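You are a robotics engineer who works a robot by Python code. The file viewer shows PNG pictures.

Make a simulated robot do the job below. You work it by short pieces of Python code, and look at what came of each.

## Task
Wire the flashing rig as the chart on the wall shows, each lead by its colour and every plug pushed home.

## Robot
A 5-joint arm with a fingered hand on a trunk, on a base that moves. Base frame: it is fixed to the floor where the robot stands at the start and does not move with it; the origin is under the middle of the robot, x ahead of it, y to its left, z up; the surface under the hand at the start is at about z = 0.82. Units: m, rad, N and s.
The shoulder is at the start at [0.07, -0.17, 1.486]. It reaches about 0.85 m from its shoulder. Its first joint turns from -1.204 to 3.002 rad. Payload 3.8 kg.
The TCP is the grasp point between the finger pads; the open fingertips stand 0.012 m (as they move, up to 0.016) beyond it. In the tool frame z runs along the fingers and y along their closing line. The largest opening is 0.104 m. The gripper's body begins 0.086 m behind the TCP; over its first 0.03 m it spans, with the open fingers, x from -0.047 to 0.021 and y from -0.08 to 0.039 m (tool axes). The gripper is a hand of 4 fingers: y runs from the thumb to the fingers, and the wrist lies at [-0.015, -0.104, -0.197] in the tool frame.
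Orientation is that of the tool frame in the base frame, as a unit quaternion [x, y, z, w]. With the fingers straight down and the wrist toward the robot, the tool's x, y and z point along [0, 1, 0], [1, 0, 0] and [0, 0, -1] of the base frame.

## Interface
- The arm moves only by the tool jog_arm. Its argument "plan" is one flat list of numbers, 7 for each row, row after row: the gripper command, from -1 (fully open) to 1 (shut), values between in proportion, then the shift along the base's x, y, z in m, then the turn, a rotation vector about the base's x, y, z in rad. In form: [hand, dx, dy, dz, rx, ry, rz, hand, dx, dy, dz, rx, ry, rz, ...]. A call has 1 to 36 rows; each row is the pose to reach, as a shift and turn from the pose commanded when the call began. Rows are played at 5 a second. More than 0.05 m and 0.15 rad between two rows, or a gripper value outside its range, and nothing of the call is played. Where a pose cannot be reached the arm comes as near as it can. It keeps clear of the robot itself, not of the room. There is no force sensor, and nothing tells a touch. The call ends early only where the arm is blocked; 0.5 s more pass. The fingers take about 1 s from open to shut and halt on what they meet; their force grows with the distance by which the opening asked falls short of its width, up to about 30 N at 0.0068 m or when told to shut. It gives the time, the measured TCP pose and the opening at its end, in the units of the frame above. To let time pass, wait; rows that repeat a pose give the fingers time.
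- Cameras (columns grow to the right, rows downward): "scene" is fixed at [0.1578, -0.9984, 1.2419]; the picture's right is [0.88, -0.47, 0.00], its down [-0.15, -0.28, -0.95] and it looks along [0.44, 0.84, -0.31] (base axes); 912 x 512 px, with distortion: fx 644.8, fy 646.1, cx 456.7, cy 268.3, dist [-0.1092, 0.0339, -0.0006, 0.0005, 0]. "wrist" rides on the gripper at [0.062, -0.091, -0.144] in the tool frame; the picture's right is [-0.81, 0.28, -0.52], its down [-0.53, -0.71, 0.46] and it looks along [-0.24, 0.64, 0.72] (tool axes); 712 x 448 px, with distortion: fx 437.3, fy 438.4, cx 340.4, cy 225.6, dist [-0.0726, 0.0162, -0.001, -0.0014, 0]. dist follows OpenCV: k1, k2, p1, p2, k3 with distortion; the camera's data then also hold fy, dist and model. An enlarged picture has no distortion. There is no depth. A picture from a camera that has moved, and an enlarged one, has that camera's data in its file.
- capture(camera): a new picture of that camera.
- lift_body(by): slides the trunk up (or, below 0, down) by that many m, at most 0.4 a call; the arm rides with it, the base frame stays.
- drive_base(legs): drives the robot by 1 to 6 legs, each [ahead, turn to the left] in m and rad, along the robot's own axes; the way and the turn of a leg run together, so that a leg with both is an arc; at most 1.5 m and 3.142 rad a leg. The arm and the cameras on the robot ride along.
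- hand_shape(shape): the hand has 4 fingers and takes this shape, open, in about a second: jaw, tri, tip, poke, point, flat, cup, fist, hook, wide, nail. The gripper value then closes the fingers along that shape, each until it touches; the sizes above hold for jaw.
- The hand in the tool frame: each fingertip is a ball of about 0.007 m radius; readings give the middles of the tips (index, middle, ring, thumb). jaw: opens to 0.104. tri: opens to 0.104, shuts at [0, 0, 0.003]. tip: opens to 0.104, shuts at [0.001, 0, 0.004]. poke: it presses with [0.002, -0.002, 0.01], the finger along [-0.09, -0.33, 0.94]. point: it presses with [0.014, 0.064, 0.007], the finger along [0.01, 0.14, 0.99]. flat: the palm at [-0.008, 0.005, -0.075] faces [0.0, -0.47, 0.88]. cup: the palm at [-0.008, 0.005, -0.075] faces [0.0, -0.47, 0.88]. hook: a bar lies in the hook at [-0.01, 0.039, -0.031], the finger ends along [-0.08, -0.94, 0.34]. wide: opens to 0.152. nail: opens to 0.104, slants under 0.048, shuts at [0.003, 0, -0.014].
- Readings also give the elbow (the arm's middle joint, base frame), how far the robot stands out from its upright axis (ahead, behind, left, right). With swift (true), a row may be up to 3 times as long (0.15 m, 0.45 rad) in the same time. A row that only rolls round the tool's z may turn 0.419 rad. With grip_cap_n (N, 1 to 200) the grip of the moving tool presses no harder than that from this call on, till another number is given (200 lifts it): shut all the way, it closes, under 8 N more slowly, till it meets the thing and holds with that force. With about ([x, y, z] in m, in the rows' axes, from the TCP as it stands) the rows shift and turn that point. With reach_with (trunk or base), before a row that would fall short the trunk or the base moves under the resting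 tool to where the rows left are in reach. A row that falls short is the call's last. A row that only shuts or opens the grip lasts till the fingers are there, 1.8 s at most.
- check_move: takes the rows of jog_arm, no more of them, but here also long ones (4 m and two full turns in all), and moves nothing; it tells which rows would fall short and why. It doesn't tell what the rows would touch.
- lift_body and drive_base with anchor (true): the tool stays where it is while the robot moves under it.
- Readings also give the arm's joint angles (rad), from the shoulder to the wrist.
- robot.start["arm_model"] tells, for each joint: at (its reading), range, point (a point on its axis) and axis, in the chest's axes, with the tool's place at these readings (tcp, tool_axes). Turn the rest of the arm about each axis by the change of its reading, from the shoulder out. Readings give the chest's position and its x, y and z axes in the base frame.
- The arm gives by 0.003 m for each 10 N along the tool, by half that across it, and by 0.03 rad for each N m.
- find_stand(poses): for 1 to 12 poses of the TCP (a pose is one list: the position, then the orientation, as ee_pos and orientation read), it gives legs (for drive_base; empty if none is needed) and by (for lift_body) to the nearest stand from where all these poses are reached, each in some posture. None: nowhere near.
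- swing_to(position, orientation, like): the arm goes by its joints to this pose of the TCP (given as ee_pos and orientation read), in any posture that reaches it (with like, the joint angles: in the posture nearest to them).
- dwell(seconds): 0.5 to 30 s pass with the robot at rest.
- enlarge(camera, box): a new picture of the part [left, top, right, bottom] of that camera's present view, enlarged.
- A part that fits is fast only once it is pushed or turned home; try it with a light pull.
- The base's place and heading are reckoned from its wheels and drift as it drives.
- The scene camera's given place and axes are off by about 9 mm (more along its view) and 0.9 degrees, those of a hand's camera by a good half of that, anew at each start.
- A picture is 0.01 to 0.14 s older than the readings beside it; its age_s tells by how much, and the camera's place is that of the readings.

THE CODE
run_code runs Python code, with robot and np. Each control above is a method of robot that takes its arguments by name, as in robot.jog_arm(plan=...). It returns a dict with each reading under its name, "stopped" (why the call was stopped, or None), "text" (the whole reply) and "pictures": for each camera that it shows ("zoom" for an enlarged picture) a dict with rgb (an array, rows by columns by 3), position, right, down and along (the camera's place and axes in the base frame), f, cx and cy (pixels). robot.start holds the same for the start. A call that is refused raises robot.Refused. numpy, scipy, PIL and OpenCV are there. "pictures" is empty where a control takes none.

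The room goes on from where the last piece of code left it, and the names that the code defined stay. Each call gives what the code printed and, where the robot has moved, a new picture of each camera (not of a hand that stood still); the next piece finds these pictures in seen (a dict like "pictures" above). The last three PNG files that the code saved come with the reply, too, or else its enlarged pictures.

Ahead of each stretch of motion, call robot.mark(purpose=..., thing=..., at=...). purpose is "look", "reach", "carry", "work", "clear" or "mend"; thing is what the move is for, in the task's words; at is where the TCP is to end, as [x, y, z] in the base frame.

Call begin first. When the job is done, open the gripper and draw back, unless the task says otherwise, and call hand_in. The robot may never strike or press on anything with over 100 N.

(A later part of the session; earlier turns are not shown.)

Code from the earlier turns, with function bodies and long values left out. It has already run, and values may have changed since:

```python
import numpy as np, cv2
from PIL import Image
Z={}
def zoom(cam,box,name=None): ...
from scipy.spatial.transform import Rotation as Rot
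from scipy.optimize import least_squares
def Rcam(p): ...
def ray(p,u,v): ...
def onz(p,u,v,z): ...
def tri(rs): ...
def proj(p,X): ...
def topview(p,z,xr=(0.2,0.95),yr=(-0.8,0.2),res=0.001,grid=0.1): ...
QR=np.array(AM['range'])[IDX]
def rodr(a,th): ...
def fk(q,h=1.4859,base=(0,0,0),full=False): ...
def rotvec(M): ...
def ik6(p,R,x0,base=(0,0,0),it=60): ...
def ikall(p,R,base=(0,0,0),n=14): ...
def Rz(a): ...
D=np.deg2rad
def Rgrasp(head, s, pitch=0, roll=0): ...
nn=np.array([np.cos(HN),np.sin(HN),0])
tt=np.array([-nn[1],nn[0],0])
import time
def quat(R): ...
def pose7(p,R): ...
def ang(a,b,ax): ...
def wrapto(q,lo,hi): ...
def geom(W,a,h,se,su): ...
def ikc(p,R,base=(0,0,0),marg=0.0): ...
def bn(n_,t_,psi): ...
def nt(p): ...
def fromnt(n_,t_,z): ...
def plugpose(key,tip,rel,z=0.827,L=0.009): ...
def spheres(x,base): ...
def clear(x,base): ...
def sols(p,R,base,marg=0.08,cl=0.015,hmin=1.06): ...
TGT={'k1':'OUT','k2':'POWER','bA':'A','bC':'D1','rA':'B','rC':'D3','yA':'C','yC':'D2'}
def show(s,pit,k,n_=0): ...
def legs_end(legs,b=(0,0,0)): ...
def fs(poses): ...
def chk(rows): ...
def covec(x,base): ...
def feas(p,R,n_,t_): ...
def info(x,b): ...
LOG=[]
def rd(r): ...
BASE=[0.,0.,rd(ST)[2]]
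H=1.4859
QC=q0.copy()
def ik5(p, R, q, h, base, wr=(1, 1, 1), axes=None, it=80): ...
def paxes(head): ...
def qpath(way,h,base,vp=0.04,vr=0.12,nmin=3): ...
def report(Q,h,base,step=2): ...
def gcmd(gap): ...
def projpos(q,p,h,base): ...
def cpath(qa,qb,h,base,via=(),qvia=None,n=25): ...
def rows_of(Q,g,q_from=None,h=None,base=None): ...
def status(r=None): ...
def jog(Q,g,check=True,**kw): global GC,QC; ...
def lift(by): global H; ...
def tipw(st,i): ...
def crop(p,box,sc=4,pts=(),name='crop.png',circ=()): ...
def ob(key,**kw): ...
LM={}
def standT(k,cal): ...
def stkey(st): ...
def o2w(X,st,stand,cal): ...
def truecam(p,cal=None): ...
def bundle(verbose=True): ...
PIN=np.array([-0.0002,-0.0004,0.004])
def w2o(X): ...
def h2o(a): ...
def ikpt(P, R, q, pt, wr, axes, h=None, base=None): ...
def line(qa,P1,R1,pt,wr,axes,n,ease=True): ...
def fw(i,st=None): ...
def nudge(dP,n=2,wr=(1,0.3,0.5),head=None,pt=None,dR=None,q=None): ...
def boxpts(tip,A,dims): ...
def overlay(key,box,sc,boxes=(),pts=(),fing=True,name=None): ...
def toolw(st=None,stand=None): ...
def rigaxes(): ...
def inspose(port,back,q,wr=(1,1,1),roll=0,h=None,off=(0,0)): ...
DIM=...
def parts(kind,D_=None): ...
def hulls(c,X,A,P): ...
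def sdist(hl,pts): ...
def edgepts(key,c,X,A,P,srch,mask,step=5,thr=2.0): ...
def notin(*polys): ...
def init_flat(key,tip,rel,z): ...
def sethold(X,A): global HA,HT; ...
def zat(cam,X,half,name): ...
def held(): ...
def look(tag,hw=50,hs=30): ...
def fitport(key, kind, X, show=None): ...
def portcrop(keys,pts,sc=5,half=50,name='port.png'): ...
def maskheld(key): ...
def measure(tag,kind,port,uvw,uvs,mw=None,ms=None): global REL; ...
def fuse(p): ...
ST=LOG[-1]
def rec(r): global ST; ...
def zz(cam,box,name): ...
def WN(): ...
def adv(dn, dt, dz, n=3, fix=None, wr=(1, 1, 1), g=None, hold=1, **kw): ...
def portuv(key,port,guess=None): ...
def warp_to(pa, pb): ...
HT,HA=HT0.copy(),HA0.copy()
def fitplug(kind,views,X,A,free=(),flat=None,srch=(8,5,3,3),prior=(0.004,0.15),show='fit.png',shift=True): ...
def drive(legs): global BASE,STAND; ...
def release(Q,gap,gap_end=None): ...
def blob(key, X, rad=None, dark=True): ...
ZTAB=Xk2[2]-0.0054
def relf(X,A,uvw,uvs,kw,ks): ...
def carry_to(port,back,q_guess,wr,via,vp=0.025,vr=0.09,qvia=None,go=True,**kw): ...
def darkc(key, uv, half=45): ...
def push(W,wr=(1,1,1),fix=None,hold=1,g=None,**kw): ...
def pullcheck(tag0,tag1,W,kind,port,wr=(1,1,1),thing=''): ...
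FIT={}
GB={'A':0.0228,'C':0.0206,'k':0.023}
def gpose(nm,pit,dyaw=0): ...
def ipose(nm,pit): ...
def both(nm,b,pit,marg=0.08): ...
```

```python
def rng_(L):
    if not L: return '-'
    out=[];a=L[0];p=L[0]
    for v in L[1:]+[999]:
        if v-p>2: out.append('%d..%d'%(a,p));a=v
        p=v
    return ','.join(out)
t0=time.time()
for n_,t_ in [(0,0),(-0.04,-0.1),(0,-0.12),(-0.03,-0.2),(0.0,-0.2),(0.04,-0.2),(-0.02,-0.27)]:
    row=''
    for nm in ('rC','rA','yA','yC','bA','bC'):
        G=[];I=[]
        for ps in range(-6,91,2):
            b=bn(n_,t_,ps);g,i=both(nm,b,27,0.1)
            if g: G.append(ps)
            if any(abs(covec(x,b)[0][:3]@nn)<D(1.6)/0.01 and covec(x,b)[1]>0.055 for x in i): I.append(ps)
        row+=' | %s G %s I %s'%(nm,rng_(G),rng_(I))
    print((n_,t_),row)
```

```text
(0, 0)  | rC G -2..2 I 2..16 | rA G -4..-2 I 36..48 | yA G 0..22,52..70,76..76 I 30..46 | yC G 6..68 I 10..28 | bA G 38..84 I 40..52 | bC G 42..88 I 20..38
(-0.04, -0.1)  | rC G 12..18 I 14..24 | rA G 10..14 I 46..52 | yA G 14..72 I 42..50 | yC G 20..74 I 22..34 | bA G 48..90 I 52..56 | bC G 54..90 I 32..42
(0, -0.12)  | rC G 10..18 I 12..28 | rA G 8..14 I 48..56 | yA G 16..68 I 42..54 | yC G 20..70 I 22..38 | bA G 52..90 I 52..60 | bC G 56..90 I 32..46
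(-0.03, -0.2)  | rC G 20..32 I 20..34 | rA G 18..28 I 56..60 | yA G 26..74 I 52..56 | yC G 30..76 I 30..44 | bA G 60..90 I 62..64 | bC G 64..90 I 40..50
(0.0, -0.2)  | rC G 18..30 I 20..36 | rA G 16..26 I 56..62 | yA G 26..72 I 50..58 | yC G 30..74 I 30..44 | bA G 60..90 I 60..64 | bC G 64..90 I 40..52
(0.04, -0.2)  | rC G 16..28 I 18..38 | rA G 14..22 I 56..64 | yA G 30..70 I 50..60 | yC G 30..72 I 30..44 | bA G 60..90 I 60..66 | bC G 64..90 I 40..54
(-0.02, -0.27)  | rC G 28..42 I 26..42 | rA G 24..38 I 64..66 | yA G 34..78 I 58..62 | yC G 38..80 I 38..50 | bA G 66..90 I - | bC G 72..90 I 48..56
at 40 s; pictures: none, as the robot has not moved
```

```python
def legs_to(n_,t_,ps,d1=-0.03,d3=-0.03):
    tgt=bn(n_,t_,ps)
    def mk(x): return [[d1,x[0]],[x[1],0],[d3,tgt[2]-BASE[2]-x[0]]]
    so=least_squares(lambda x:np.array(legs_end(mk(x),BASE))[:2]-tgt[:2],[0.3,-0.13]);return mk(so.x),tgt
legs,b3=legs_to(-0.03,-0.2,27);print(np.array(legs))
g,i=both('rC',b3,28);print([info(x,b3) for x in g],[info(x,b3) for x in i])
P,Rg,hd=gpose('rC',28);hg=g[0][5]
qh,e,er=ikpt(P+[0,0,0.045],Rg,g[0][:5],PIN,(0.5,0.5,1),paxes(hd),h=hg,base=b3);print(qh,e,er)
pa,pb=fk(QC,H,BASE)[0],fk(qh,H,BASE)[0]
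way=cpath(QC,qh,H,BASE,via=[(0.1,pa+[0,0,0.03]-0.016*nn),(0.3,pa+(pb-pa)*0.28+[0,0,0.05])],n=41)
Q=qpath(way,H,BASE,vp=0.04,vr=0.135);report(Q,H,BASE);print(len(Q))
# clearance while driving
bb=list(BASE)
for a_,tn in legs:
    for f in (0.5,1):
        b=legs_end([[a_*f,tn*f]],bb);print(np.round(nt(fk(qh,H,b)[0]),3),round(clear(np.r_[qh,H],b),3))
    bb=b
```

```text
[[-0.03    0.5   ]
 [-0.1446  0.    ]
 [-0.03   -0.661 ]]
['q=[-0.97  2.01  1.62  0.84  1.53] h=1.17 sv=0.147 dn=1.4 dt=1.9 dz=-2.0 cl=0.04'] ['q=[ 0.21  0.81  1.04 -1.39  2.34] h=1.33 sv=0.095 dn=-0.8 dt=-0.8 dz=0.8 cl=0.04']
[-0.9011  1.9912  1.5559  1.0573  1.6173] 7.201449163160274e-05 [-3.5123 -7.1951  0.7609]
0 [ 0.53  0.58  0.84 -1.53  2.36] [0.738 0.101 0.88 ] cl 0.039 xhead -4 z [ 0.3   0.22 -0.93]
2 [ 0.41  0.61  1.1  -1.63  2.26] [0.724 0.101 0.904] cl 0.062 xhead 6 z [ 0.28  0.21 -0.94]
4 [ 0.22  0.65  1.4  -1.61  2.2 ] [0.71  0.101 0.925] cl 0.085 xhead 19 z [ 0.33  0.26 -0.91]
6 [ 0.04  0.73  1.61 -1.47  2.17] [0.699 0.102 0.941] cl 0.101 xhead 34 z [ 0.36  0.34 -0.87]
8 [-0.14  0.83  1.75 -1.29  2.14] [0.688 0.103 0.955] cl 0.114 xhead 51 z [ 0.35  0.41 -0.84]
10 [-0.3   0.96  1.84 -1.11  2.13] [0.677 0.104 0.969] cl 0.127 xhead 68 z [ 0.31  0.46 -0.83]
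12 [-0.44  1.12  1.89 -0.95  2.1 ] [0.665 0.105 0.982] cl 0.142 xhead 85 z [ 0.25  0.45 -0.86]
14 [-0.57  1.3   1.94 -0.85  2.08] [0.654 0.106 0.994] cl 0.158 xhead 98 z [ 0.2   0.37 -0.91]
16 [-0.68  1.49  1.99 -0.85  2.04] [0.643 0.106 1.004] cl 0.177 xhead 109 z [ 0.2   0.24 -0.95]
18 [-0.73  1.59  2.1  -1.    1.89] [0.624 0.107 1.02 ] cl 0.208 xhead 116 z [ 0.29  0.08 -0.95]
20 [-0.72  1.59  1.96 -0.71  1.89] [0.639 0.12  1.007] cl 0.183 xhead 123 z [ 0.2   0.16 -0.97]
22 [-0.72  1.59  1.82 -0.4   1.9 ] [0.648 0.126 0.998] cl 0.163 xhead 129 z [ 0.08  0.23 -0.97]
24 [-0.72  1.59  1.68 -0.09  1.92] [0.65  0.126 0.997] cl 0.153 xhead 136 z [-0.06  0.3  -0.95]
26 [-0.72  1.58  1.55  0.23  1.94] [0.643 0.12  1.005] cl 0.151 xhead 142 z [-0.21  0.35 -0.91]
28 [-0.71  1.57  1.43  0.54  1.97] [0.625 0.11  1.021] cl 0.160 xhead 148 z [-0.38  0.39 -0.84]
30 [-0.67  1.51  1.39  0.78  2.01] [0.59  0.109 1.043] cl 0.178 xhead 156 z [-0.54  0.45 -0.71]
32 [-0.69  1.55  1.43  0.94  1.88] [0.547 0.111 1.06 ] cl 0.211 xhead 174 z [-0.62  0.36 -0.7 ]
34 [-0.77  1.71  1.5   0.99  1.76] [0.517 0.112 1.067] cl 0.213 xhead -174 z [-0.62  0.17 -0.76]
36 [-0.86  1.9   1.54  1.03  1.66] [0.493 0.113 1.07 ] cl 0.218 xhead -164 z [-0.59 -0.04 -0.81]
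38 [-0.9   1.99  1.56  1.06  1.62] [0.481 0.113 1.071] cl 0.223 xhead -158 z [-0.56 -0.14 -0.82]
39
[0.432 0.215 1.071] 0.133
[0.359 0.302 1.071] 0.036
[0.353 0.229 1.071] 0.108
[0.348 0.157 1.071] 0.18
[0.432 0.006 1.071] 0.263
[ 0.462 -0.165  1.071] 0.226
at 40 s; pictures: none, as the robot has not moved
```

```python
def optpath(qa,qb,h,base,via=(),N=18,zmin=None,wp=8.0,wq=0.5,wrot=1.0,cl=0.03,init=None):
    # smooth joint path; via: (fraction, TCP point, weight)
    U=np.linspace(0,1,N+1);Q0=qa+np.outer(U,qb-qa) if init is None else init
    def node(q):
        p,R=fk(q,h,base);c=clear(np.r_[q,h],base);n_=p@nn
        pen=[max(0,cl-c)*30,max(0,p@tt-0.36)*30,0 if zmin is None else max(0,zmin(p)-p[2])*60]
        return np.r_[q*wq,p*wp,R.ravel()*wrot*0.707],np.r_[pen,3*np.maximum(0,QR[:,0]+0.1-q),3*np.maximum(0,q-QR[:,1]+0.1)],p
    def assemble(F,Pn,Pp):
        r=[np.diff(F,axis=0).ravel(),2*np.diff(F,2,axis=0).ravel(),Pn[1:-1].ravel()]
        for s,pv,w in via: r.append((Pp[int(round(s*N))]-pv)*w)
        return np.concatenate(r)
    def nodes(x):
        L=[node(q) for q in np.r_[[qa],x.reshape(-1,5),[qb]]];return [np.array([l[i] for l in L]) for i in range(3)]
    def res(x): return assemble(*nodes(x))
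    def jac(x):
        B=nodes(x);r0=assemble(*B);J=np.zeros((len(r0),len(x)))
        for k in range(len(x)):
            q=x.reshape(-1,5)[k//5].copy();q[k%5]+=1e-5;l=node(q);C=[b.copy() for b in B]
            for i in range(3): C[i][k//5+1]=l[i]
            J[:,k]=(assemble(*C)-r0)/1e-5
        return J
    so=least_squares(res,Q0[1:-1].ravel(),jac=jac,max_nfev=40,ftol=1e-4)
    return np.r_[[qa],so.x.reshape(-1,5),[qb]]
t0=time.time()
legs,b3=legs_to(-0.045,-0.195,27,d1=-0.11,d3=-0.02);print(np.array(legs))
g,i=both('rC',b3,28);print([info(x,b3) for x in g],[info(x,b3) for x in i]);hg=g[0][5]
qh,e,er=ikpt(P+[0,0,0.04],Rg,g[0][:5],PIN,(0.5,0.5,1),paxes(hd),h=hg,base=b3);print(qh,e,er)
way=optpath(QC,qh,H,BASE,via=[(1/18,pa+[0,0,0.02]-0.01*nn,100),(2/18,pa+[0,0,0.04]-0.022*nn,40)])
Q=qpath(way,H,BASE,vp=0.04,vr=0.135);report(Q,H,BASE,3);print(len(Q),time.time()-t0)
bb=list(BASE)
for a_,tn in legs:
    for f in (0.5,1):
        b=legs_end([[a_*f,tn*f]],bb);print(np.round(nt(fk(qh,H,b)[0]),3),round(clear(np.r_[qh,H],b),3))
    bb=b
print(chk(rows_of(Q,0)))
```

```text
[[-0.11    0.5079]
 [-0.0732  0.    ]
 [-0.02   -0.669 ]]
['q=[-0.96  2.01  1.57  0.9   1.54] h=1.17 sv=0.150 dn=1.5 dt=1.7 dz=-1.9 cl=0.04'] ['q=[ 0.26  0.82  0.99 -1.37  2.3 ] h=1.32 sv=0.091 dn=-1.0 dt=-0.8 dz=0.8 cl=0.04']
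[-0.9049  1.9968  1.5069  1.0853  1.6097] 5.948102747003946e-05 [-3.0622 -6.0341  0.6064]
0 [ 0.52  0.58  0.84 -1.5   2.38] [0.74  0.101 0.876] cl 0.035 xhead -4 z [ 0.32  0.23 -0.92]
3 [ 0.27  0.63  1.27 -1.52  2.3 ] [0.725 0.102 0.904] cl 0.062 xhead 12 z [ 0.37  0.29 -0.89]
6 [-0.02  0.73  1.6  -1.34  2.23] [0.701 0.105 0.929] cl 0.089 xhead 35 z [ 0.38  0.41 -0.83]
9 [-0.26  0.87  1.75 -1.01  2.19] [0.677 0.113 0.943] cl 0.104 xhead 61 z [ 0.3   0.54 -0.79]
12 [-0.46  1.06  1.78 -0.62  2.17] [0.652 0.121 0.954] cl 0.114 xhead 87 z [ 0.12  0.62 -0.78]
15 [-0.61  1.26  1.72 -0.21  2.14] [0.625 0.129 0.968] cl 0.127 xhead 110 z [-0.11  0.6  -0.79]
18 [-0.7   1.45  1.64  0.18  2.06] [0.596 0.13  0.988] cl 0.149 xhead 133 z [-0.32  0.49 -0.81]
21 [-0.77  1.62  1.57  0.53  1.93] [0.563 0.126 1.014] cl 0.183 xhead 156 z [-0.47  0.31 -0.83]
24 [-0.84  1.8   1.53  0.83  1.78] [0.529 0.119 1.043] cl 0.219 xhead 178 z [-0.54  0.09 -0.84]
27 [-0.9   1.97  1.51  1.06  1.63] [0.5   0.112 1.069] cl 0.211 xhead -162 z [-0.55 -0.11 -0.83]
28 [-0.9   2.    1.51  1.09  1.61] [0.497 0.111 1.072] cl 0.210 xhead -159 z [-0.54 -0.14 -0.83]
29 1.043264389038086
[0.429 0.182 1.072] 0.166
[0.346 0.235 1.072] 0.103
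[0.344 0.198 1.072] 0.14
[0.342 0.162 1.072] 0.176
[0.429 0.009 1.072] 0.269
[ 0.462 -0.165  1.072] 0.229
every row is in reach
at 40 s; pictures: scene, wrist
```

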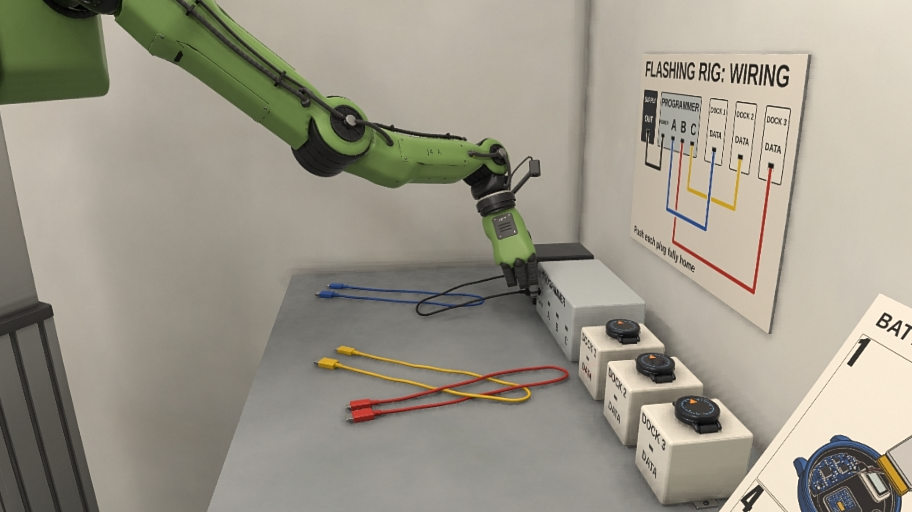

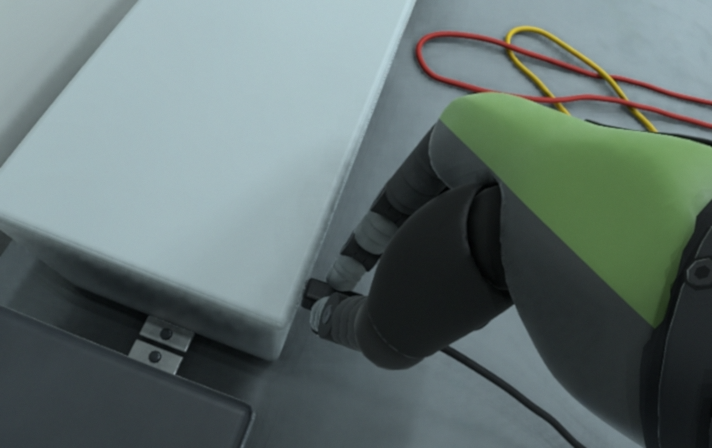

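```python
robot.mark(purpose='clear',thing='black lead, second plug',at=[float(v) for v in fk(qh,H,BASE)[0]])
release(Q,0.026,0.03)
robot.mark(purpose='reach',thing='red lead, narrow plug',at=[float(v) for v in P])
drive(legs)
P,Rg,hd=gpose('rC',28);g=ikc(P-Rg@PIN,Rg,BASE);print(g)
print('elbow',nt(ST['elbow']),'TCP after lift',nt(fk(QC,g[0][5],BASE)[0]),clear(np.r_[QC,g[0][5]],BASE))
```

```text
t 47.3 stop None gap 0.0267 ee(nt) [0.4976 0.109  1.072 ] ee-fk mm [ 0.8 -1.9 -0.5] rot deg [-0.06 -0.01 -0.06] dq [-0.006 -0.002 -0.004  0.002 -0.003] dh 0.0024 tips [0.0003, 0.0214, 0.0034] [-0.0003, -0.0227, 0.0031]
base [-0.0469 -0.1923] 27.45165809030038 [0.448, 0.272, 0.309, 0.584]
t 51.7 stop None gap 0.0267 ee(nt) [ 0.4604 -0.1593  1.0718] ee-fk mm [ 0.4 -1.4 -0.7] rot deg [-0.12  0.02 -0.15] dq [-0.004 -0.002 -0.004  0.001 -0.001] dh 0.0008 tips [0.0003, 0.0214, 0.0034] [-0.0003, -0.0227, 0.0031]
[array([-0.9766,  1.9969,  1.5494,  0.9037,  1.5259,  1.17  ])]
elbow [ 0.4415 -0.3623  1.4288] TCP after lift [ 0.46   -0.1579  0.8756] 0.08291946698092481
at 52 s; pictures: scene, wrist
```

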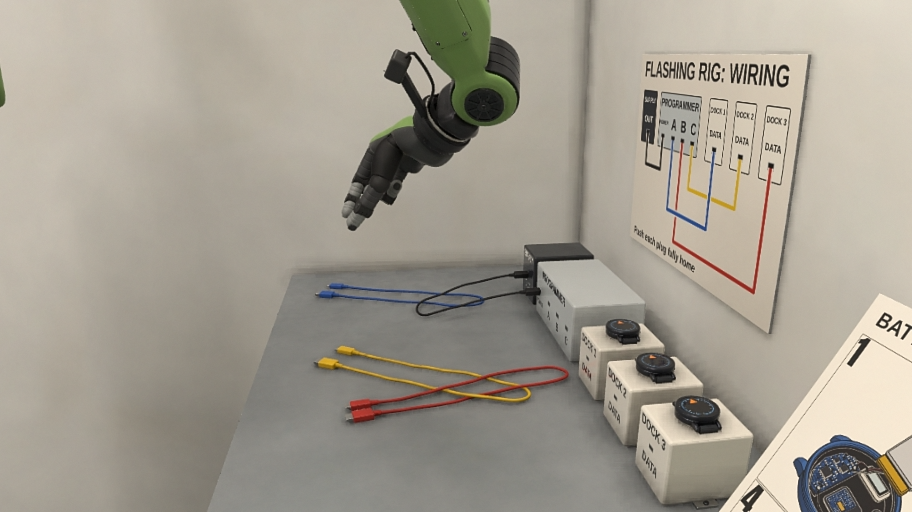

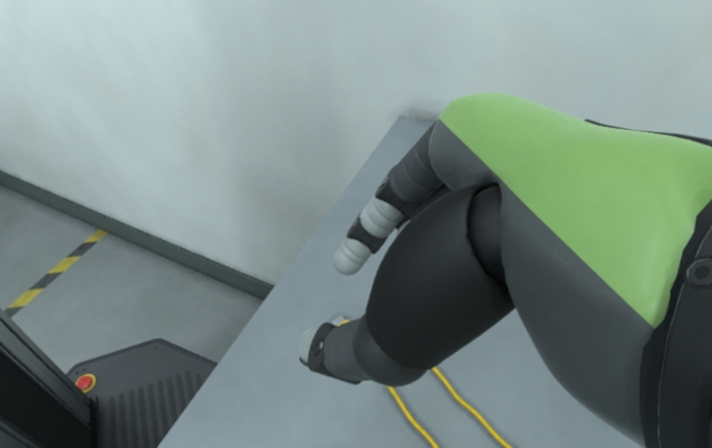

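```python
print(ST['trunk travel left (down, up)'],[ (l['trunk travel left (down, up)'][1],l['chest position'][2]) for l in LOG[-8:]])
lift(1.170-H)
Z['W21']=WN();Xm=(FIT['rC'][0]+FIT['rA'][0])/2+0.015*nn
zat('wrist',Xm,70,'w21');zat('scene',Xm+[0,0,0.022],38,'s21')
```

```text
[-0.82, 0.12] [(0.12, 1.3678), (0.12, 1.3678), (0.12, 1.3669), (0.12, 1.3669), (0.12, 1.3671), (0.12, 1.3671), (0.12, 1.3693), (0.12, 1.3677)]
t 54.5 stop None gap 0.0267 ee(nt) [ 0.4611 -0.1598  0.875 ] ee-fk mm [ 1.  -1.9 -0.6] rot deg [-0.12  0.02 -0.15] dq [-0.004 -0.002 -0.003 -0.001 -0.001] dh 0.0023 tips [0.0003, 0.0214, 0.0034] [-0.0003, -0.0227, 0.0031]
at 54 s; pictures: scene, wrist, 281_zoom.png, 282_zoom.png
```

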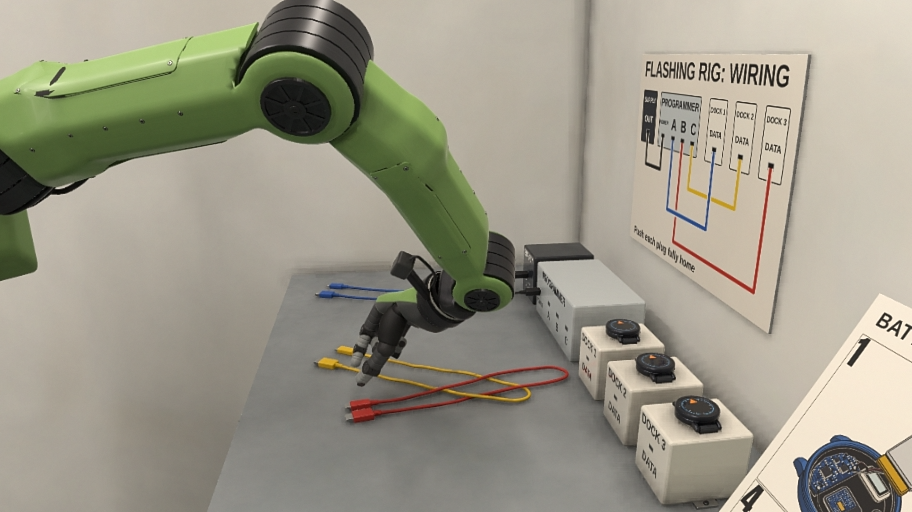

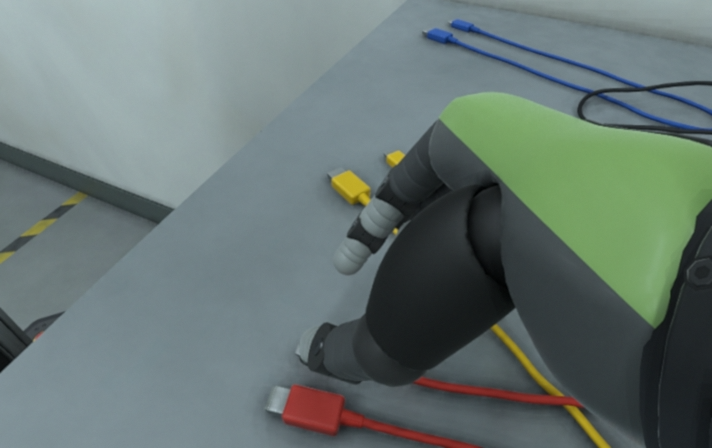

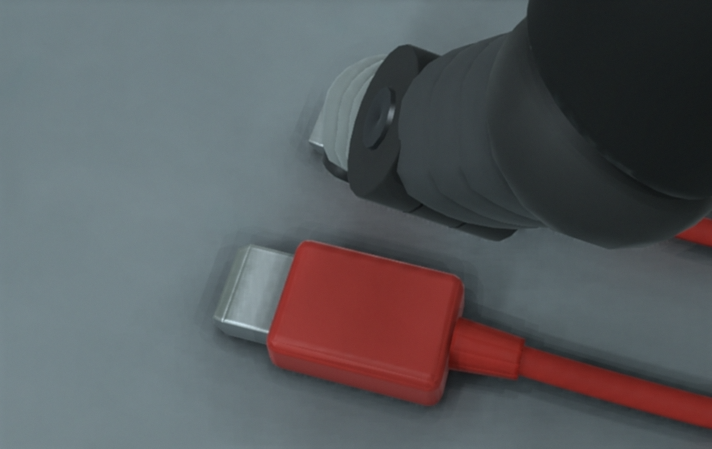

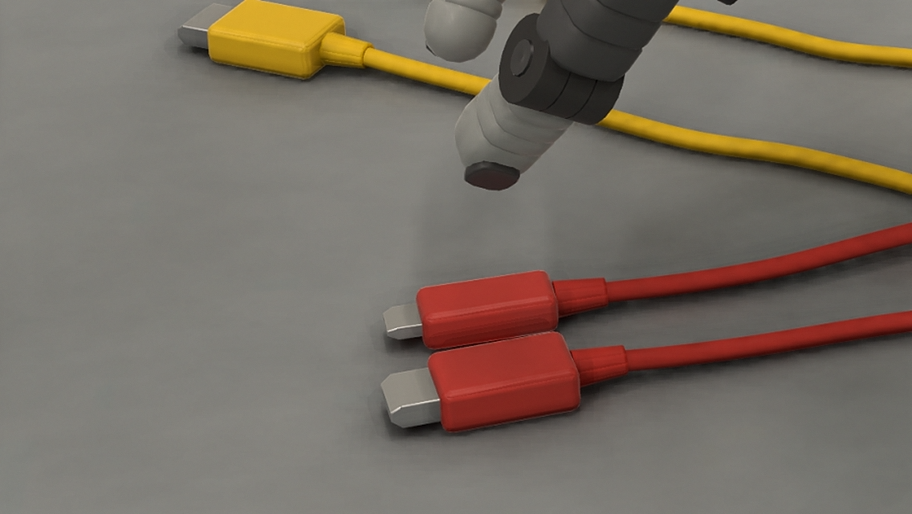

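```python
ob('w21',rAr=(521,357,3));ob('W21',bAr=(456,40,1),bCr=(477,29,1));ob('s21',f3=(494,135,3),f0=(457,28,3),rAr=(626,358,2),rCr=(607,290,2))
bundle()
FIT['rA']=fitplug('A',{'w21':None,'s21':None},*FIT['rA'],flat=0,srch=(14,8,4,3))[:2]
XA,AA,_=fitplug('A',{'w_red':None,'s21':None},*FIT['rA'],flat=0,show=None)
XC,AC,_=fitplug('C',{'w_red':None,'s21':None},*FIT['rC'],flat=0,show=None)
for L in (0.0088,0.022,0.0348): print('A inner side in C frame',np.round(1000*AC.T@(XA+AA@[-L,-0.0085,0]-XC),1))
print('A tip',np.round(1000*AC.T@(XA+AA@[0,-0.006,0]-XC),1),'offset between views',1000*nt(FIT['rA'][0]-XA))
```

```text
cost 41.42978830338362 w [ 0.001   0.0028 -0.003  -0.0088 -0.001  -0.0069] s [-0.0028  0.0075 -0.0162  0.0046 -0.0035  0.0063] stands {0: array([0., 0., 0.]), 1: array([ 0.0005, -0.0006,  0.0111]), 2: array([0.0009, 0.0032, 0.0045]), 3: array([ 0.003 ,  0.0013, -0.0023])}
  big w3_k f0 [-5.6275 -0.5512]
  big W17 B [ 1.1899 -2.8036]
fit A n 253 med|r| 0.33 tip [ 0.4427 -0.1927  0.8243] head 191.93 pitch -0.03 roll 0.02 ray miss mm 0.30
fit A n 242 med|r| 0.35 tip [ 0.4423 -0.1926  0.8243] head 192.00 pitch -0.03 roll 0.03 ray miss mm 0.04
fit C n 224 med|r| 0.30 tip [ 0.4406 -0.1633  0.8236] head 189.22 pitch -0.02 roll 0.01 ray miss mm 0.02
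A inner side in C frame [-5.2 20.2  0.7]
A inner side in C frame [-18.4  19.6   0.7]
A inner side in C frame [-31.2  18.9   0.7]
A tip [ 3.5 23.1  0.7] offset between views [ 0.3279 -0.133  -0.0201]
at 54 s; pictures: fit.png
```

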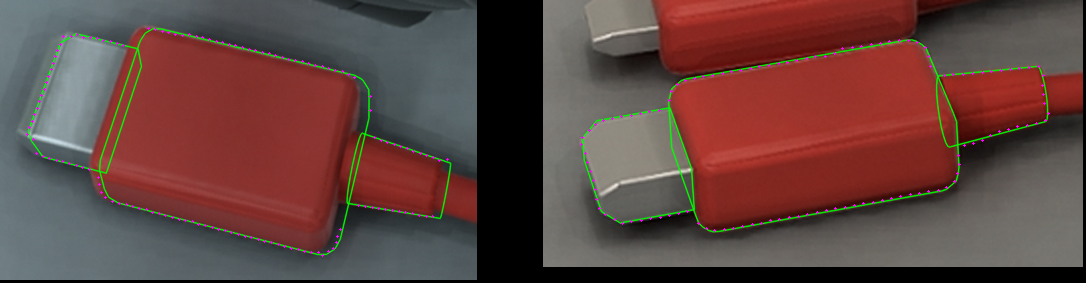

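```python
FIT['rC']=(XC,AC);FIT['rA']=(XA,AA);ZTAB=0.8198
def errfk(): return np.array(ST['ee_pos'])-fk(QC,H,BASE)[0]
def inplug(X,A,x,y,z):
    # point given in a lying plug's frame (mm from its tip; z above the bench) -> commanded frame
    P=w2o(X+A@[x/1000,y/1000,0]);P[2]=ZTAB+z/1000;return P
hd=h2o(np.arctan2(AC[1,0],AC[0,0]));Rg=Rgrasp(hd,1,D(28));WG=(1,0.15,0.7)
TH_=np.array(ST['fingertips'][3]);E0=errfk()*0.7;print(E0)
P1=inplug(XC,AC,1.5,13.3,8.4)-E0
q1_,e,er=ikpt(P1+[0,0,0.014],Rg,QC,TH_,WG,paxes(hd));q2_,e,er=ikpt(P1,Rg,q1_,TH_,WG,paxes(hd));print(q2_,e,er)
Q=qpath([QC,q1_,q2_],H,BASE,vp=0.011,vr=0.05);report(Q,H,BASE)
jog(Q,GC)
Z['W22']=WN();zat('wrist',XC-0.012*AC[:,0]+0.008*AC[:,1],70,'w22');zat('scene',XC-0.012*AC[:,0]+0.008*AC[:,1],30,'s22')
print([np.round(1000*AC.T@(fw(i)-XC),1) for i in (0,3)])
```

```text
[-0.0003 -0.0014 -0.0002]
[-0.9712  2.0072  1.6307  0.8563  1.5495] 1.8667535739254425e-06 [-0.0218 -1.9056  0.0311]
0 [-0.91  2.    1.52  1.07  1.61] [ 0.457 -0.157  0.873] cl 0.080 xhead -168 z [-0.56 -0.06 -0.83]
2 [-0.93  2.01  1.56  1.01  1.61] [ 0.445 -0.155  0.86 ] cl 0.067 xhead -169 z [-0.55 -0.08 -0.83]
4 [-0.96  2.01  1.61  0.91  1.59] [ 0.436 -0.154  0.842] cl 0.050 xhead -170 z [-0.53 -0.09 -0.84]
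6 [-0.97  2.01  1.63  0.86  1.55] [ 0.437 -0.154  0.831] cl 0.042 xhead -170 z [-0.49 -0.08 -0.87]
t 56.3 stop None gap 0.0276 ee(nt) [ 0.4369 -0.1556  0.8318] ee-fk mm [ 0.2 -1.5  0.6] rot deg [-0.34  0.18  0.12] dq [-0.003  0.004 -0.006  0.008  0.005] dh -0.0003 tips [0.0008, 0.0213, 0.0043] [0.0028, -0.023, 0.0029]
[array([  2.6, -30.6,   5. ]), array([ 3.6, 13.7,  7.4])]
at 56 s; pictures: scene, wrist, 288_zoom.png, 289_zoom.png
```

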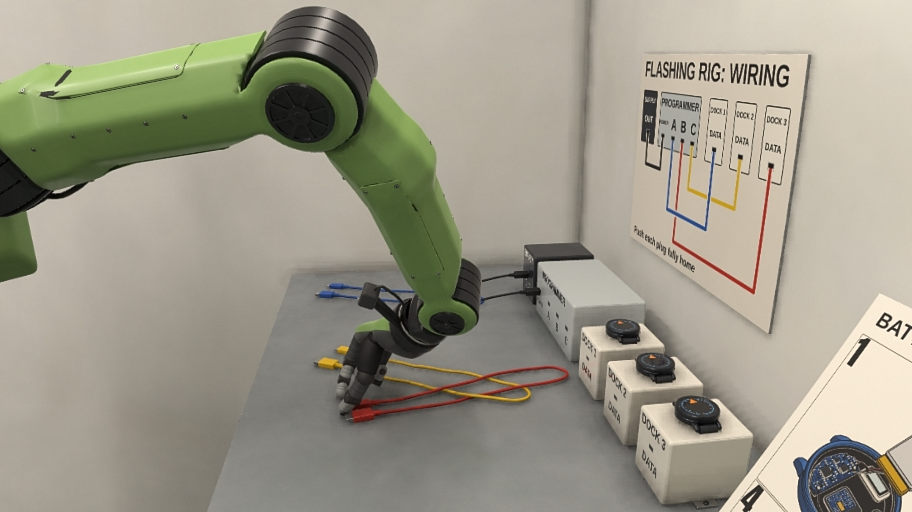

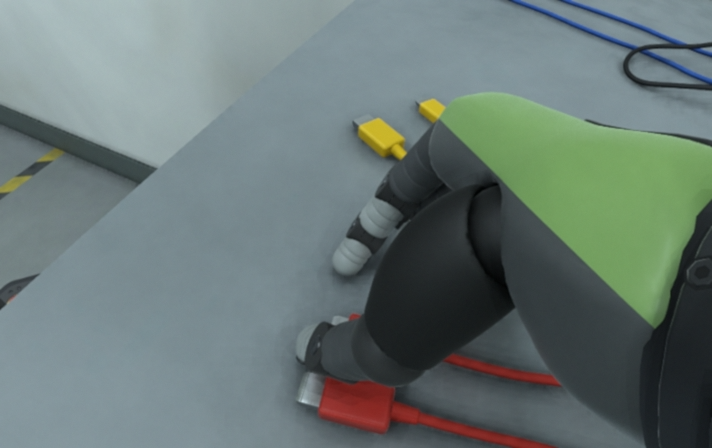

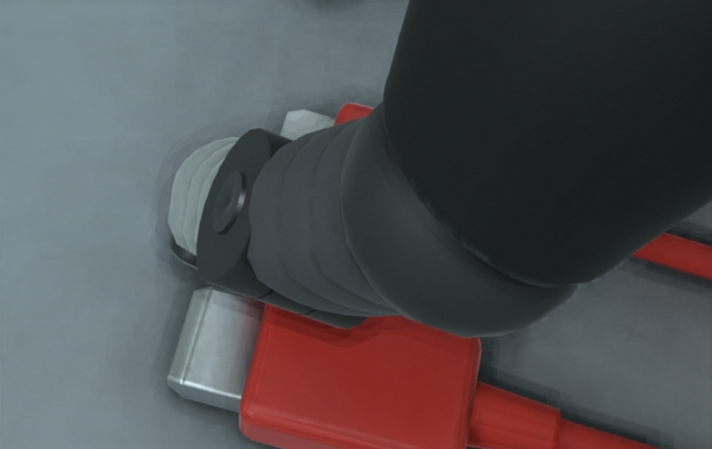

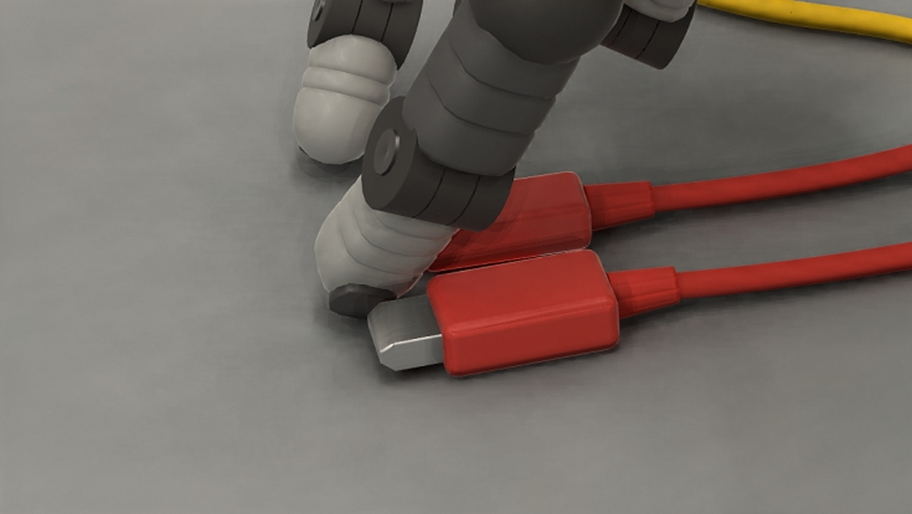

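```python
def pbox(kind,X,A): d=DIM[kind];return boxpts(X,A,(d['Lt']/1000,(d['Lt']+d['Lb'])/1000,d['W']/1000,d['T']/1000))
a=overlay('s22',[270,60,660,390],2,[pbox('C',XC,AC),pbox('A',XA,AA)]);b=overlay('w22',[140,80,500,410],2,[pbox('C',XC,AC),pbox('A',XA,AA)])
Image.fromarray(np.hstack([a,b])).save('a.png');print(ST['fingertips'])
```

```text
[[0.0008, 0.0213, 0.0043], [-0.0087, -0.0037, -0.0467], [-0.0254, -0.0074, -0.0544], [0.0028, -0.023, 0.0029]]
at 56 s; pictures: a.png
```

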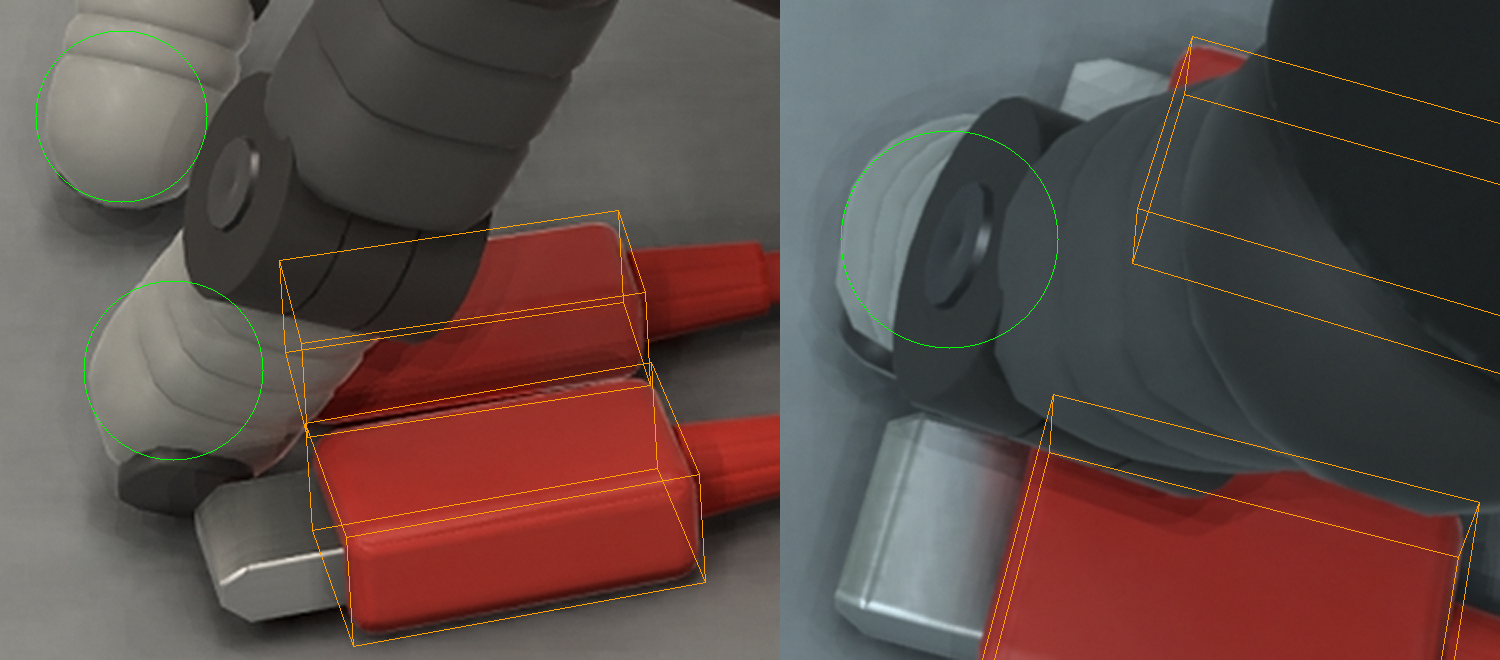

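```python
def thru(Ps,R,pt,wr,axes,q=None):
    q=QC if q is None else q;Q=[]
    for P in Ps:
        q,e,er=ikpt(P,R,q,pt,wr,axes);Q.append(q)
    print('end',np.round(q,2),'rot',np.round(er,2));return np.array(Q)
pts=[(1.0,-7.5,10.0),(1.0,-3,10.2),(1.0,1,10.2),(1.0,2.6,10.2),(0.5,1.5,10.2),(0,0,10.2),(-3,0,10.2),(-9,0,10.2),(-16,0,10.2),(-20.6,0,10.2)]
Q=thru([inplug(XC,AC,*p)-E0 for p in pts],Rgrasp(hd,1,D(26)),PIN,WG,paxes(hd))
g0=GC;g1=gcmd(0.018)
jog(Q,[g0,g0,g0,g0,g1,g1,g1,g1,g1,g1])
Z['W23']=WN();zat('wrist',XC-0.018*AC[:,0]+0.008*AC[:,1],70,'w23');zat('scene',XC-0.018*AC[:,0]+0.008*AC[:,1],30,'s23')
print([np.round(1000*AC.T@(fw(i)-XC),1) for i in (0,3)])
```

```text
end [-0.97  2.01  1.56  0.89  1.53] rot [-0.02 -1.58  0.02]
t 58.9 stop None gap 0.0197 ee(nt) [ 0.4616 -0.1606  0.8336] ee-fk mm [ 1.2 -1.5 -0.2] rot deg [-0.04 -0.05  0.12] dq [-0.002 -0.003 -0.009  0.007 -0.004] dh 0.0008 tips [0.0006, 0.0151, 0.0038] [0.0007, -0.0173, 0.003]
[array([-21.6, -14.6,   6.2]), array([-22. ,  17.8,   7. ])]
at 59 s; pictures: scene, wrist, 295_zoom.png, 296_zoom.png
```

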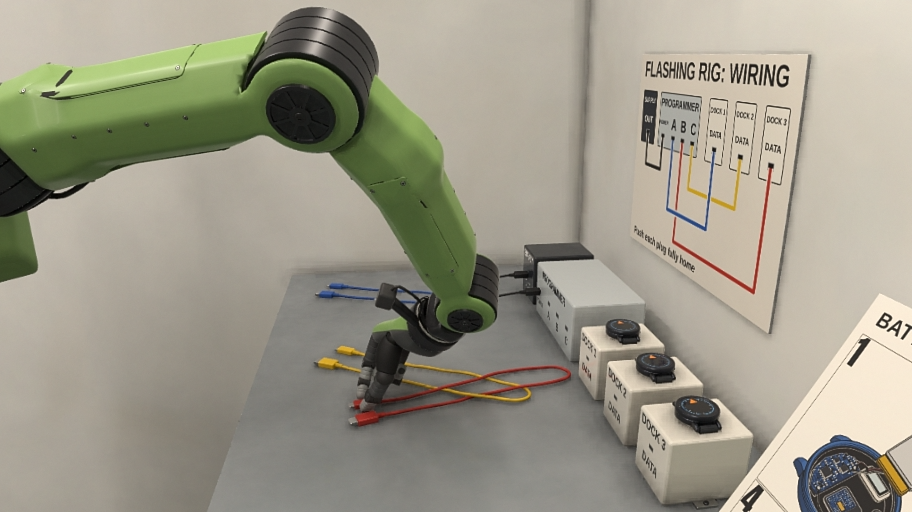

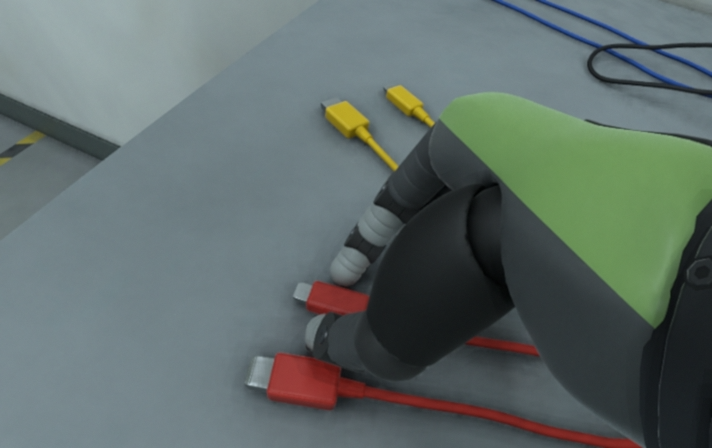

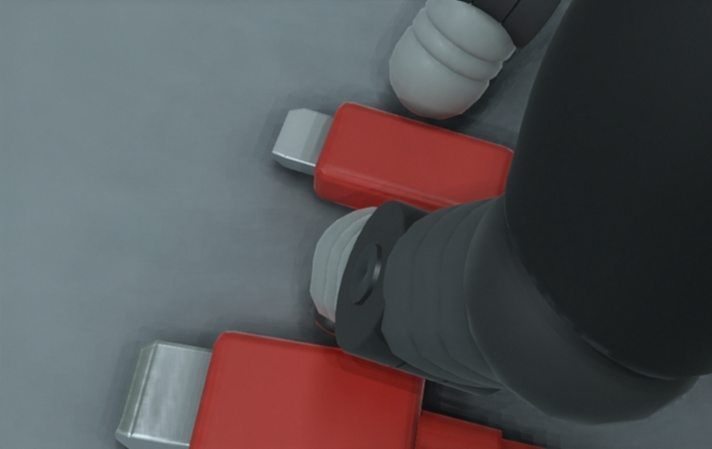

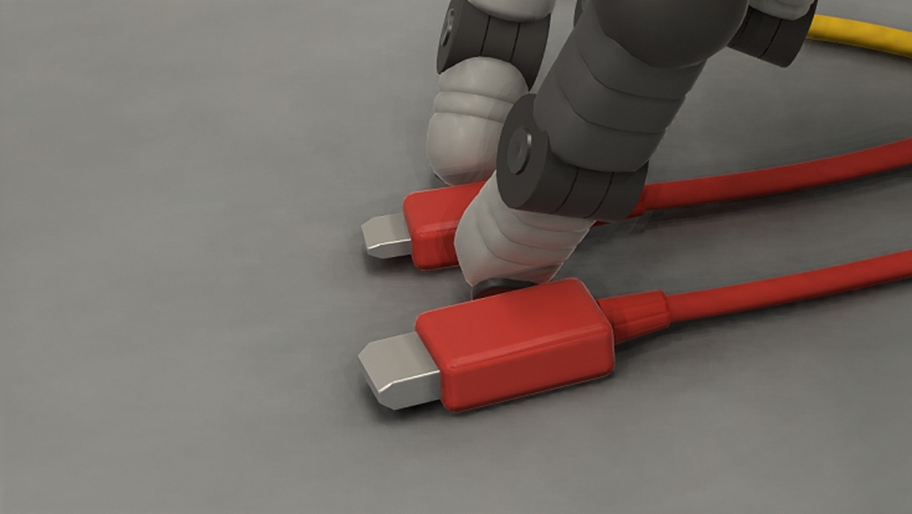

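```python
Ao=paxes(hd)
Q=nudge(Ao@[0.0008,-0.0012,-0.0017],1,wr=WG,head=hd)
Q2=nudge([0,0,-0.0005],1,wr=WG,head=hd,q=Q[-1])
jog(np.r_[Q,Q2,Q2],[GC,gcmd(0.013),1],grip_cap_n=8)
Z['W24']=WN();zat('wrist',XC-0.018*AC[:,0],48,'w24');zat('scene',XC-0.018*AC[:,0],24,'s24')
print([np.round(1000*AC.T@(fw(i)-XC),1) for i in (0,3)])
```

```text
end err mm 0.00 rot [ 0.01  0.41 -0.01] q [-0.97  2.01  1.57  0.88  1.52]
end err mm 0.00 rot [ 0.    0.11 -0.  ] q [-0.97  2.01  1.57  0.87  1.52]
t 60.3 stop None gap 0.015 ee(nt) [ 0.4615 -0.1602  0.8314] ee-fk mm [ 2.2 -2.1 -0.3] rot deg [-0.03  0.03  0.01] dq [-0.002 -0.001 -0.008  0.007 -0.   ] dh 0.0008 tips [0.0015, 0.0102, 0.0025] [0.0005, -0.0118, 0.0024]
[array([-20.4, -11. ,   6.6]), array([-21.4,  11. ,   6.2])]
at 60 s; pictures: scene, wrist, 302_zoom.png, 303_zoom.png
```

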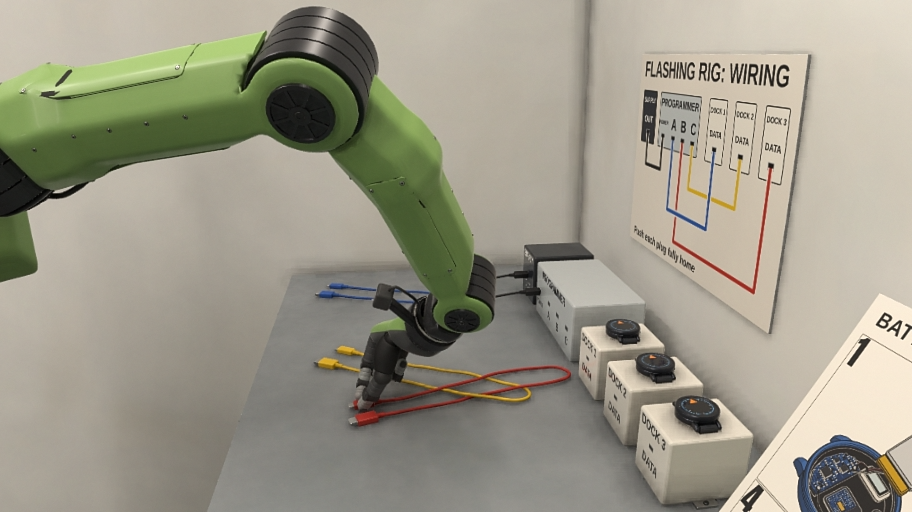

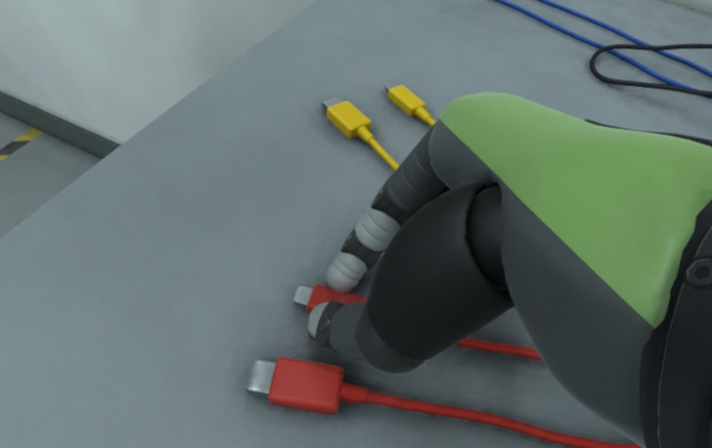

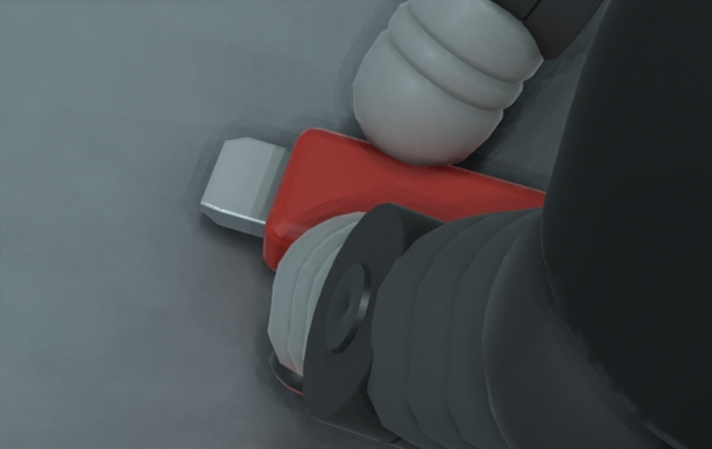

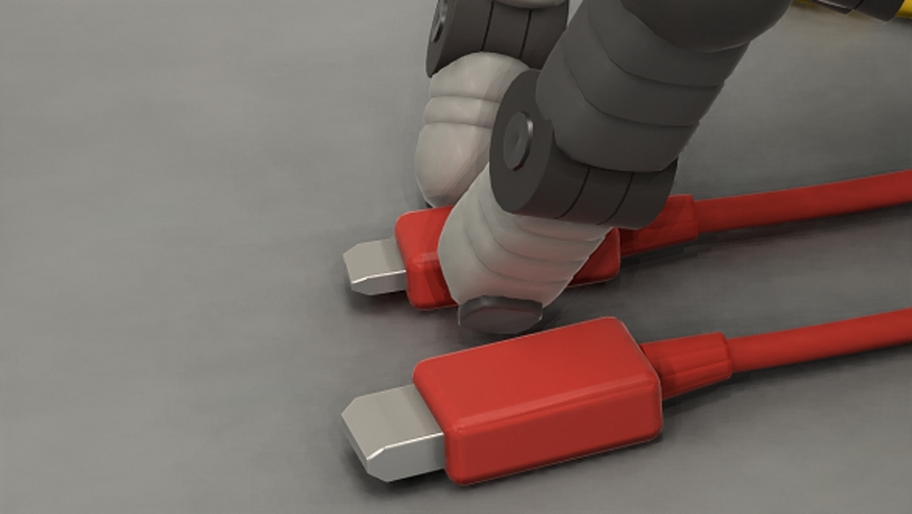

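```python
XC2,AC2,_=fitplug('C',{'w24':lambda p,m=maskheld('w24'),n=notin([[268,255],[380,200],[545,205],[545,0],[712,0],[712,448],[268,448]]):m(p) and n(p),'s24':notin([[436,0],[700,0],[680,220],[615,230],[560,330],[455,335],[436,260]])},XC,AC,show=None)
print(np.round(1000*AC.T@(XC2-XC),1))
print('index',relf(XC2,AC2,(424,96),(470,157),'w24','s24'))
print('thumb nail front',relf(XC2,AC2,(271,358),(459,316),'w24','s24'))
c=truecam(Z['s24'])
for y in (13,15.4,18): print(y,proj(c,XC2+AC2@[-0.021,y/1000,-0.004]))
a=overlay('s24',[330,60,700,360],2,[pbox('C',XC2,AC2)]);b=overlay('w24',[190,100,520,400],2,[pbox('C',XC2,AC2)])
Image.fromarray(np.hstack([a,b])).save('a.png')
```

```text
fit C n 55 med|r| 0.30 tip [ 0.4405 -0.1629  0.8233] head 189.52 pitch 0.12 roll 1.60 ray miss mm 0.04
[ 0.  -0.5 -0.3]
index (array([-21.1,  -9.7,   8. ]), np.float64(0.31))
thumb nail front (array([-15.5,  16.7,   1.1]), np.float64(0.38))
13 [[499.788  331.5045]]
15.4 [[502.7735 340.9983]]
18 [[506.0264 351.3422]]
at 60 s; pictures: a.png
```

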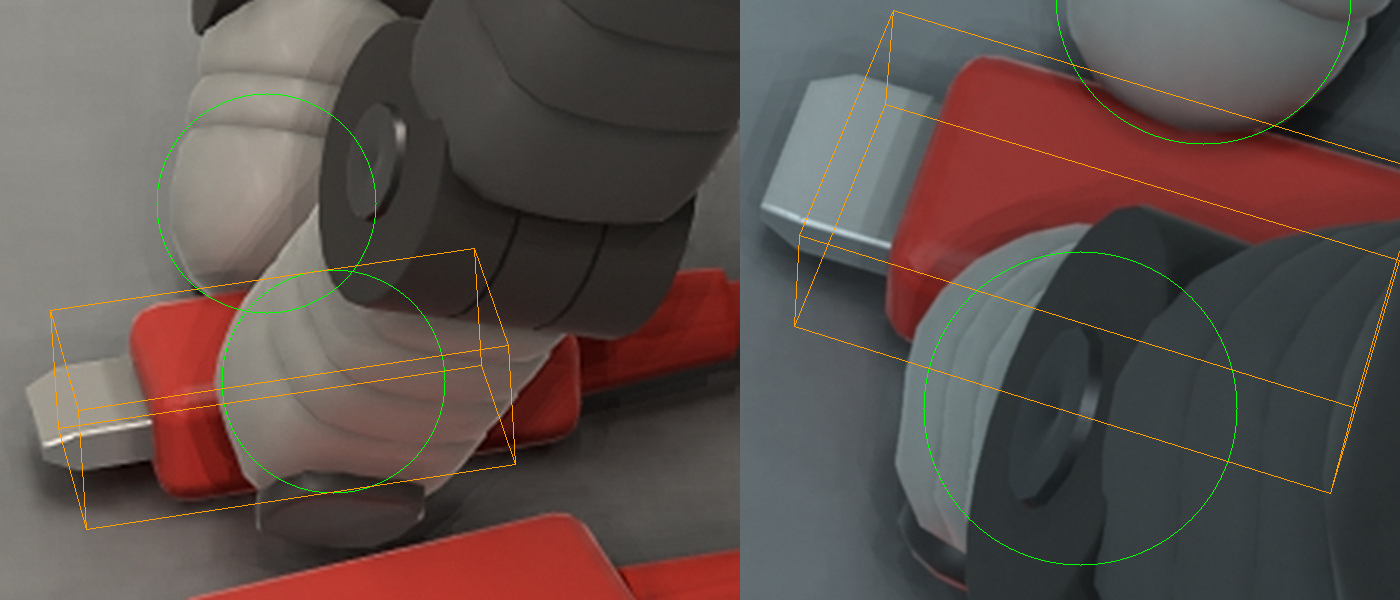

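```python
def tri2(kw,uw,ks,us): return tri([ray(truecam(Z[kw]),*uw),ray(truecam(Z[ks]),*us)])[0]
X0=XC-0.0045*AC[:,0]
XC2,AC2,_=fitplug('C',{'w24':notin([[268,255],[380,200],[545,205],[545,0],[712,0],[712,448],[268,448]],[350,0,500,175]),'s24':notin([[436,0],[700,0],[680,220],[615,230],[560,330],[455,335],[436,260]])},X0,AC,srch=(12,8,4,3))
XC3,AC3,_=fitplug('C',{'w23':notin([[320,205],[500,195],[512,100],[712,0],[712,448],[320,448]]),'s23':notin([[455,0],[750,0],[650,225],[560,290],[455,290]])},X0,AC,srch=(12,8,4,3),show=None)
print(np.round(1000*AC.T@(XC2-XC),1),np.round(1000*AC.T@(XC3-XC),1))
print('index',relf(XC2,AC2,(424,96),(470,157),'w24','s24'),'nail',relf(XC2,AC2,(271,358),(459,316),'w24','s24'))
print([np.round(1000*AC2.T@(fw(i)-XC2),1) for i in (0,3)])
```

```text
fit C n 155 med|r| 0.32 tip [ 0.4447 -0.1626  0.8238] head 190.66 pitch 0.06 roll -0.73 ray miss mm 0.43
fit C n 118 med|r| 0.37 tip [ 0.4447 -0.1614  0.8235] head 189.51 pitch -0.93 roll 0.90 ray miss mm 0.66
[-4.2 -0.1  0.2] [-4.3 -1.2 -0.1]
index (array([-17.1, -10.2,   7.1]), np.float64(0.31)) nail (array([-10.9,  16.4,   1.3]), np.float64(0.38))
[array([-16.5, -10.6,   6.3]), array([-16.9,  11.4,   6.2])]
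at 60 s; pictures: fit.png
```

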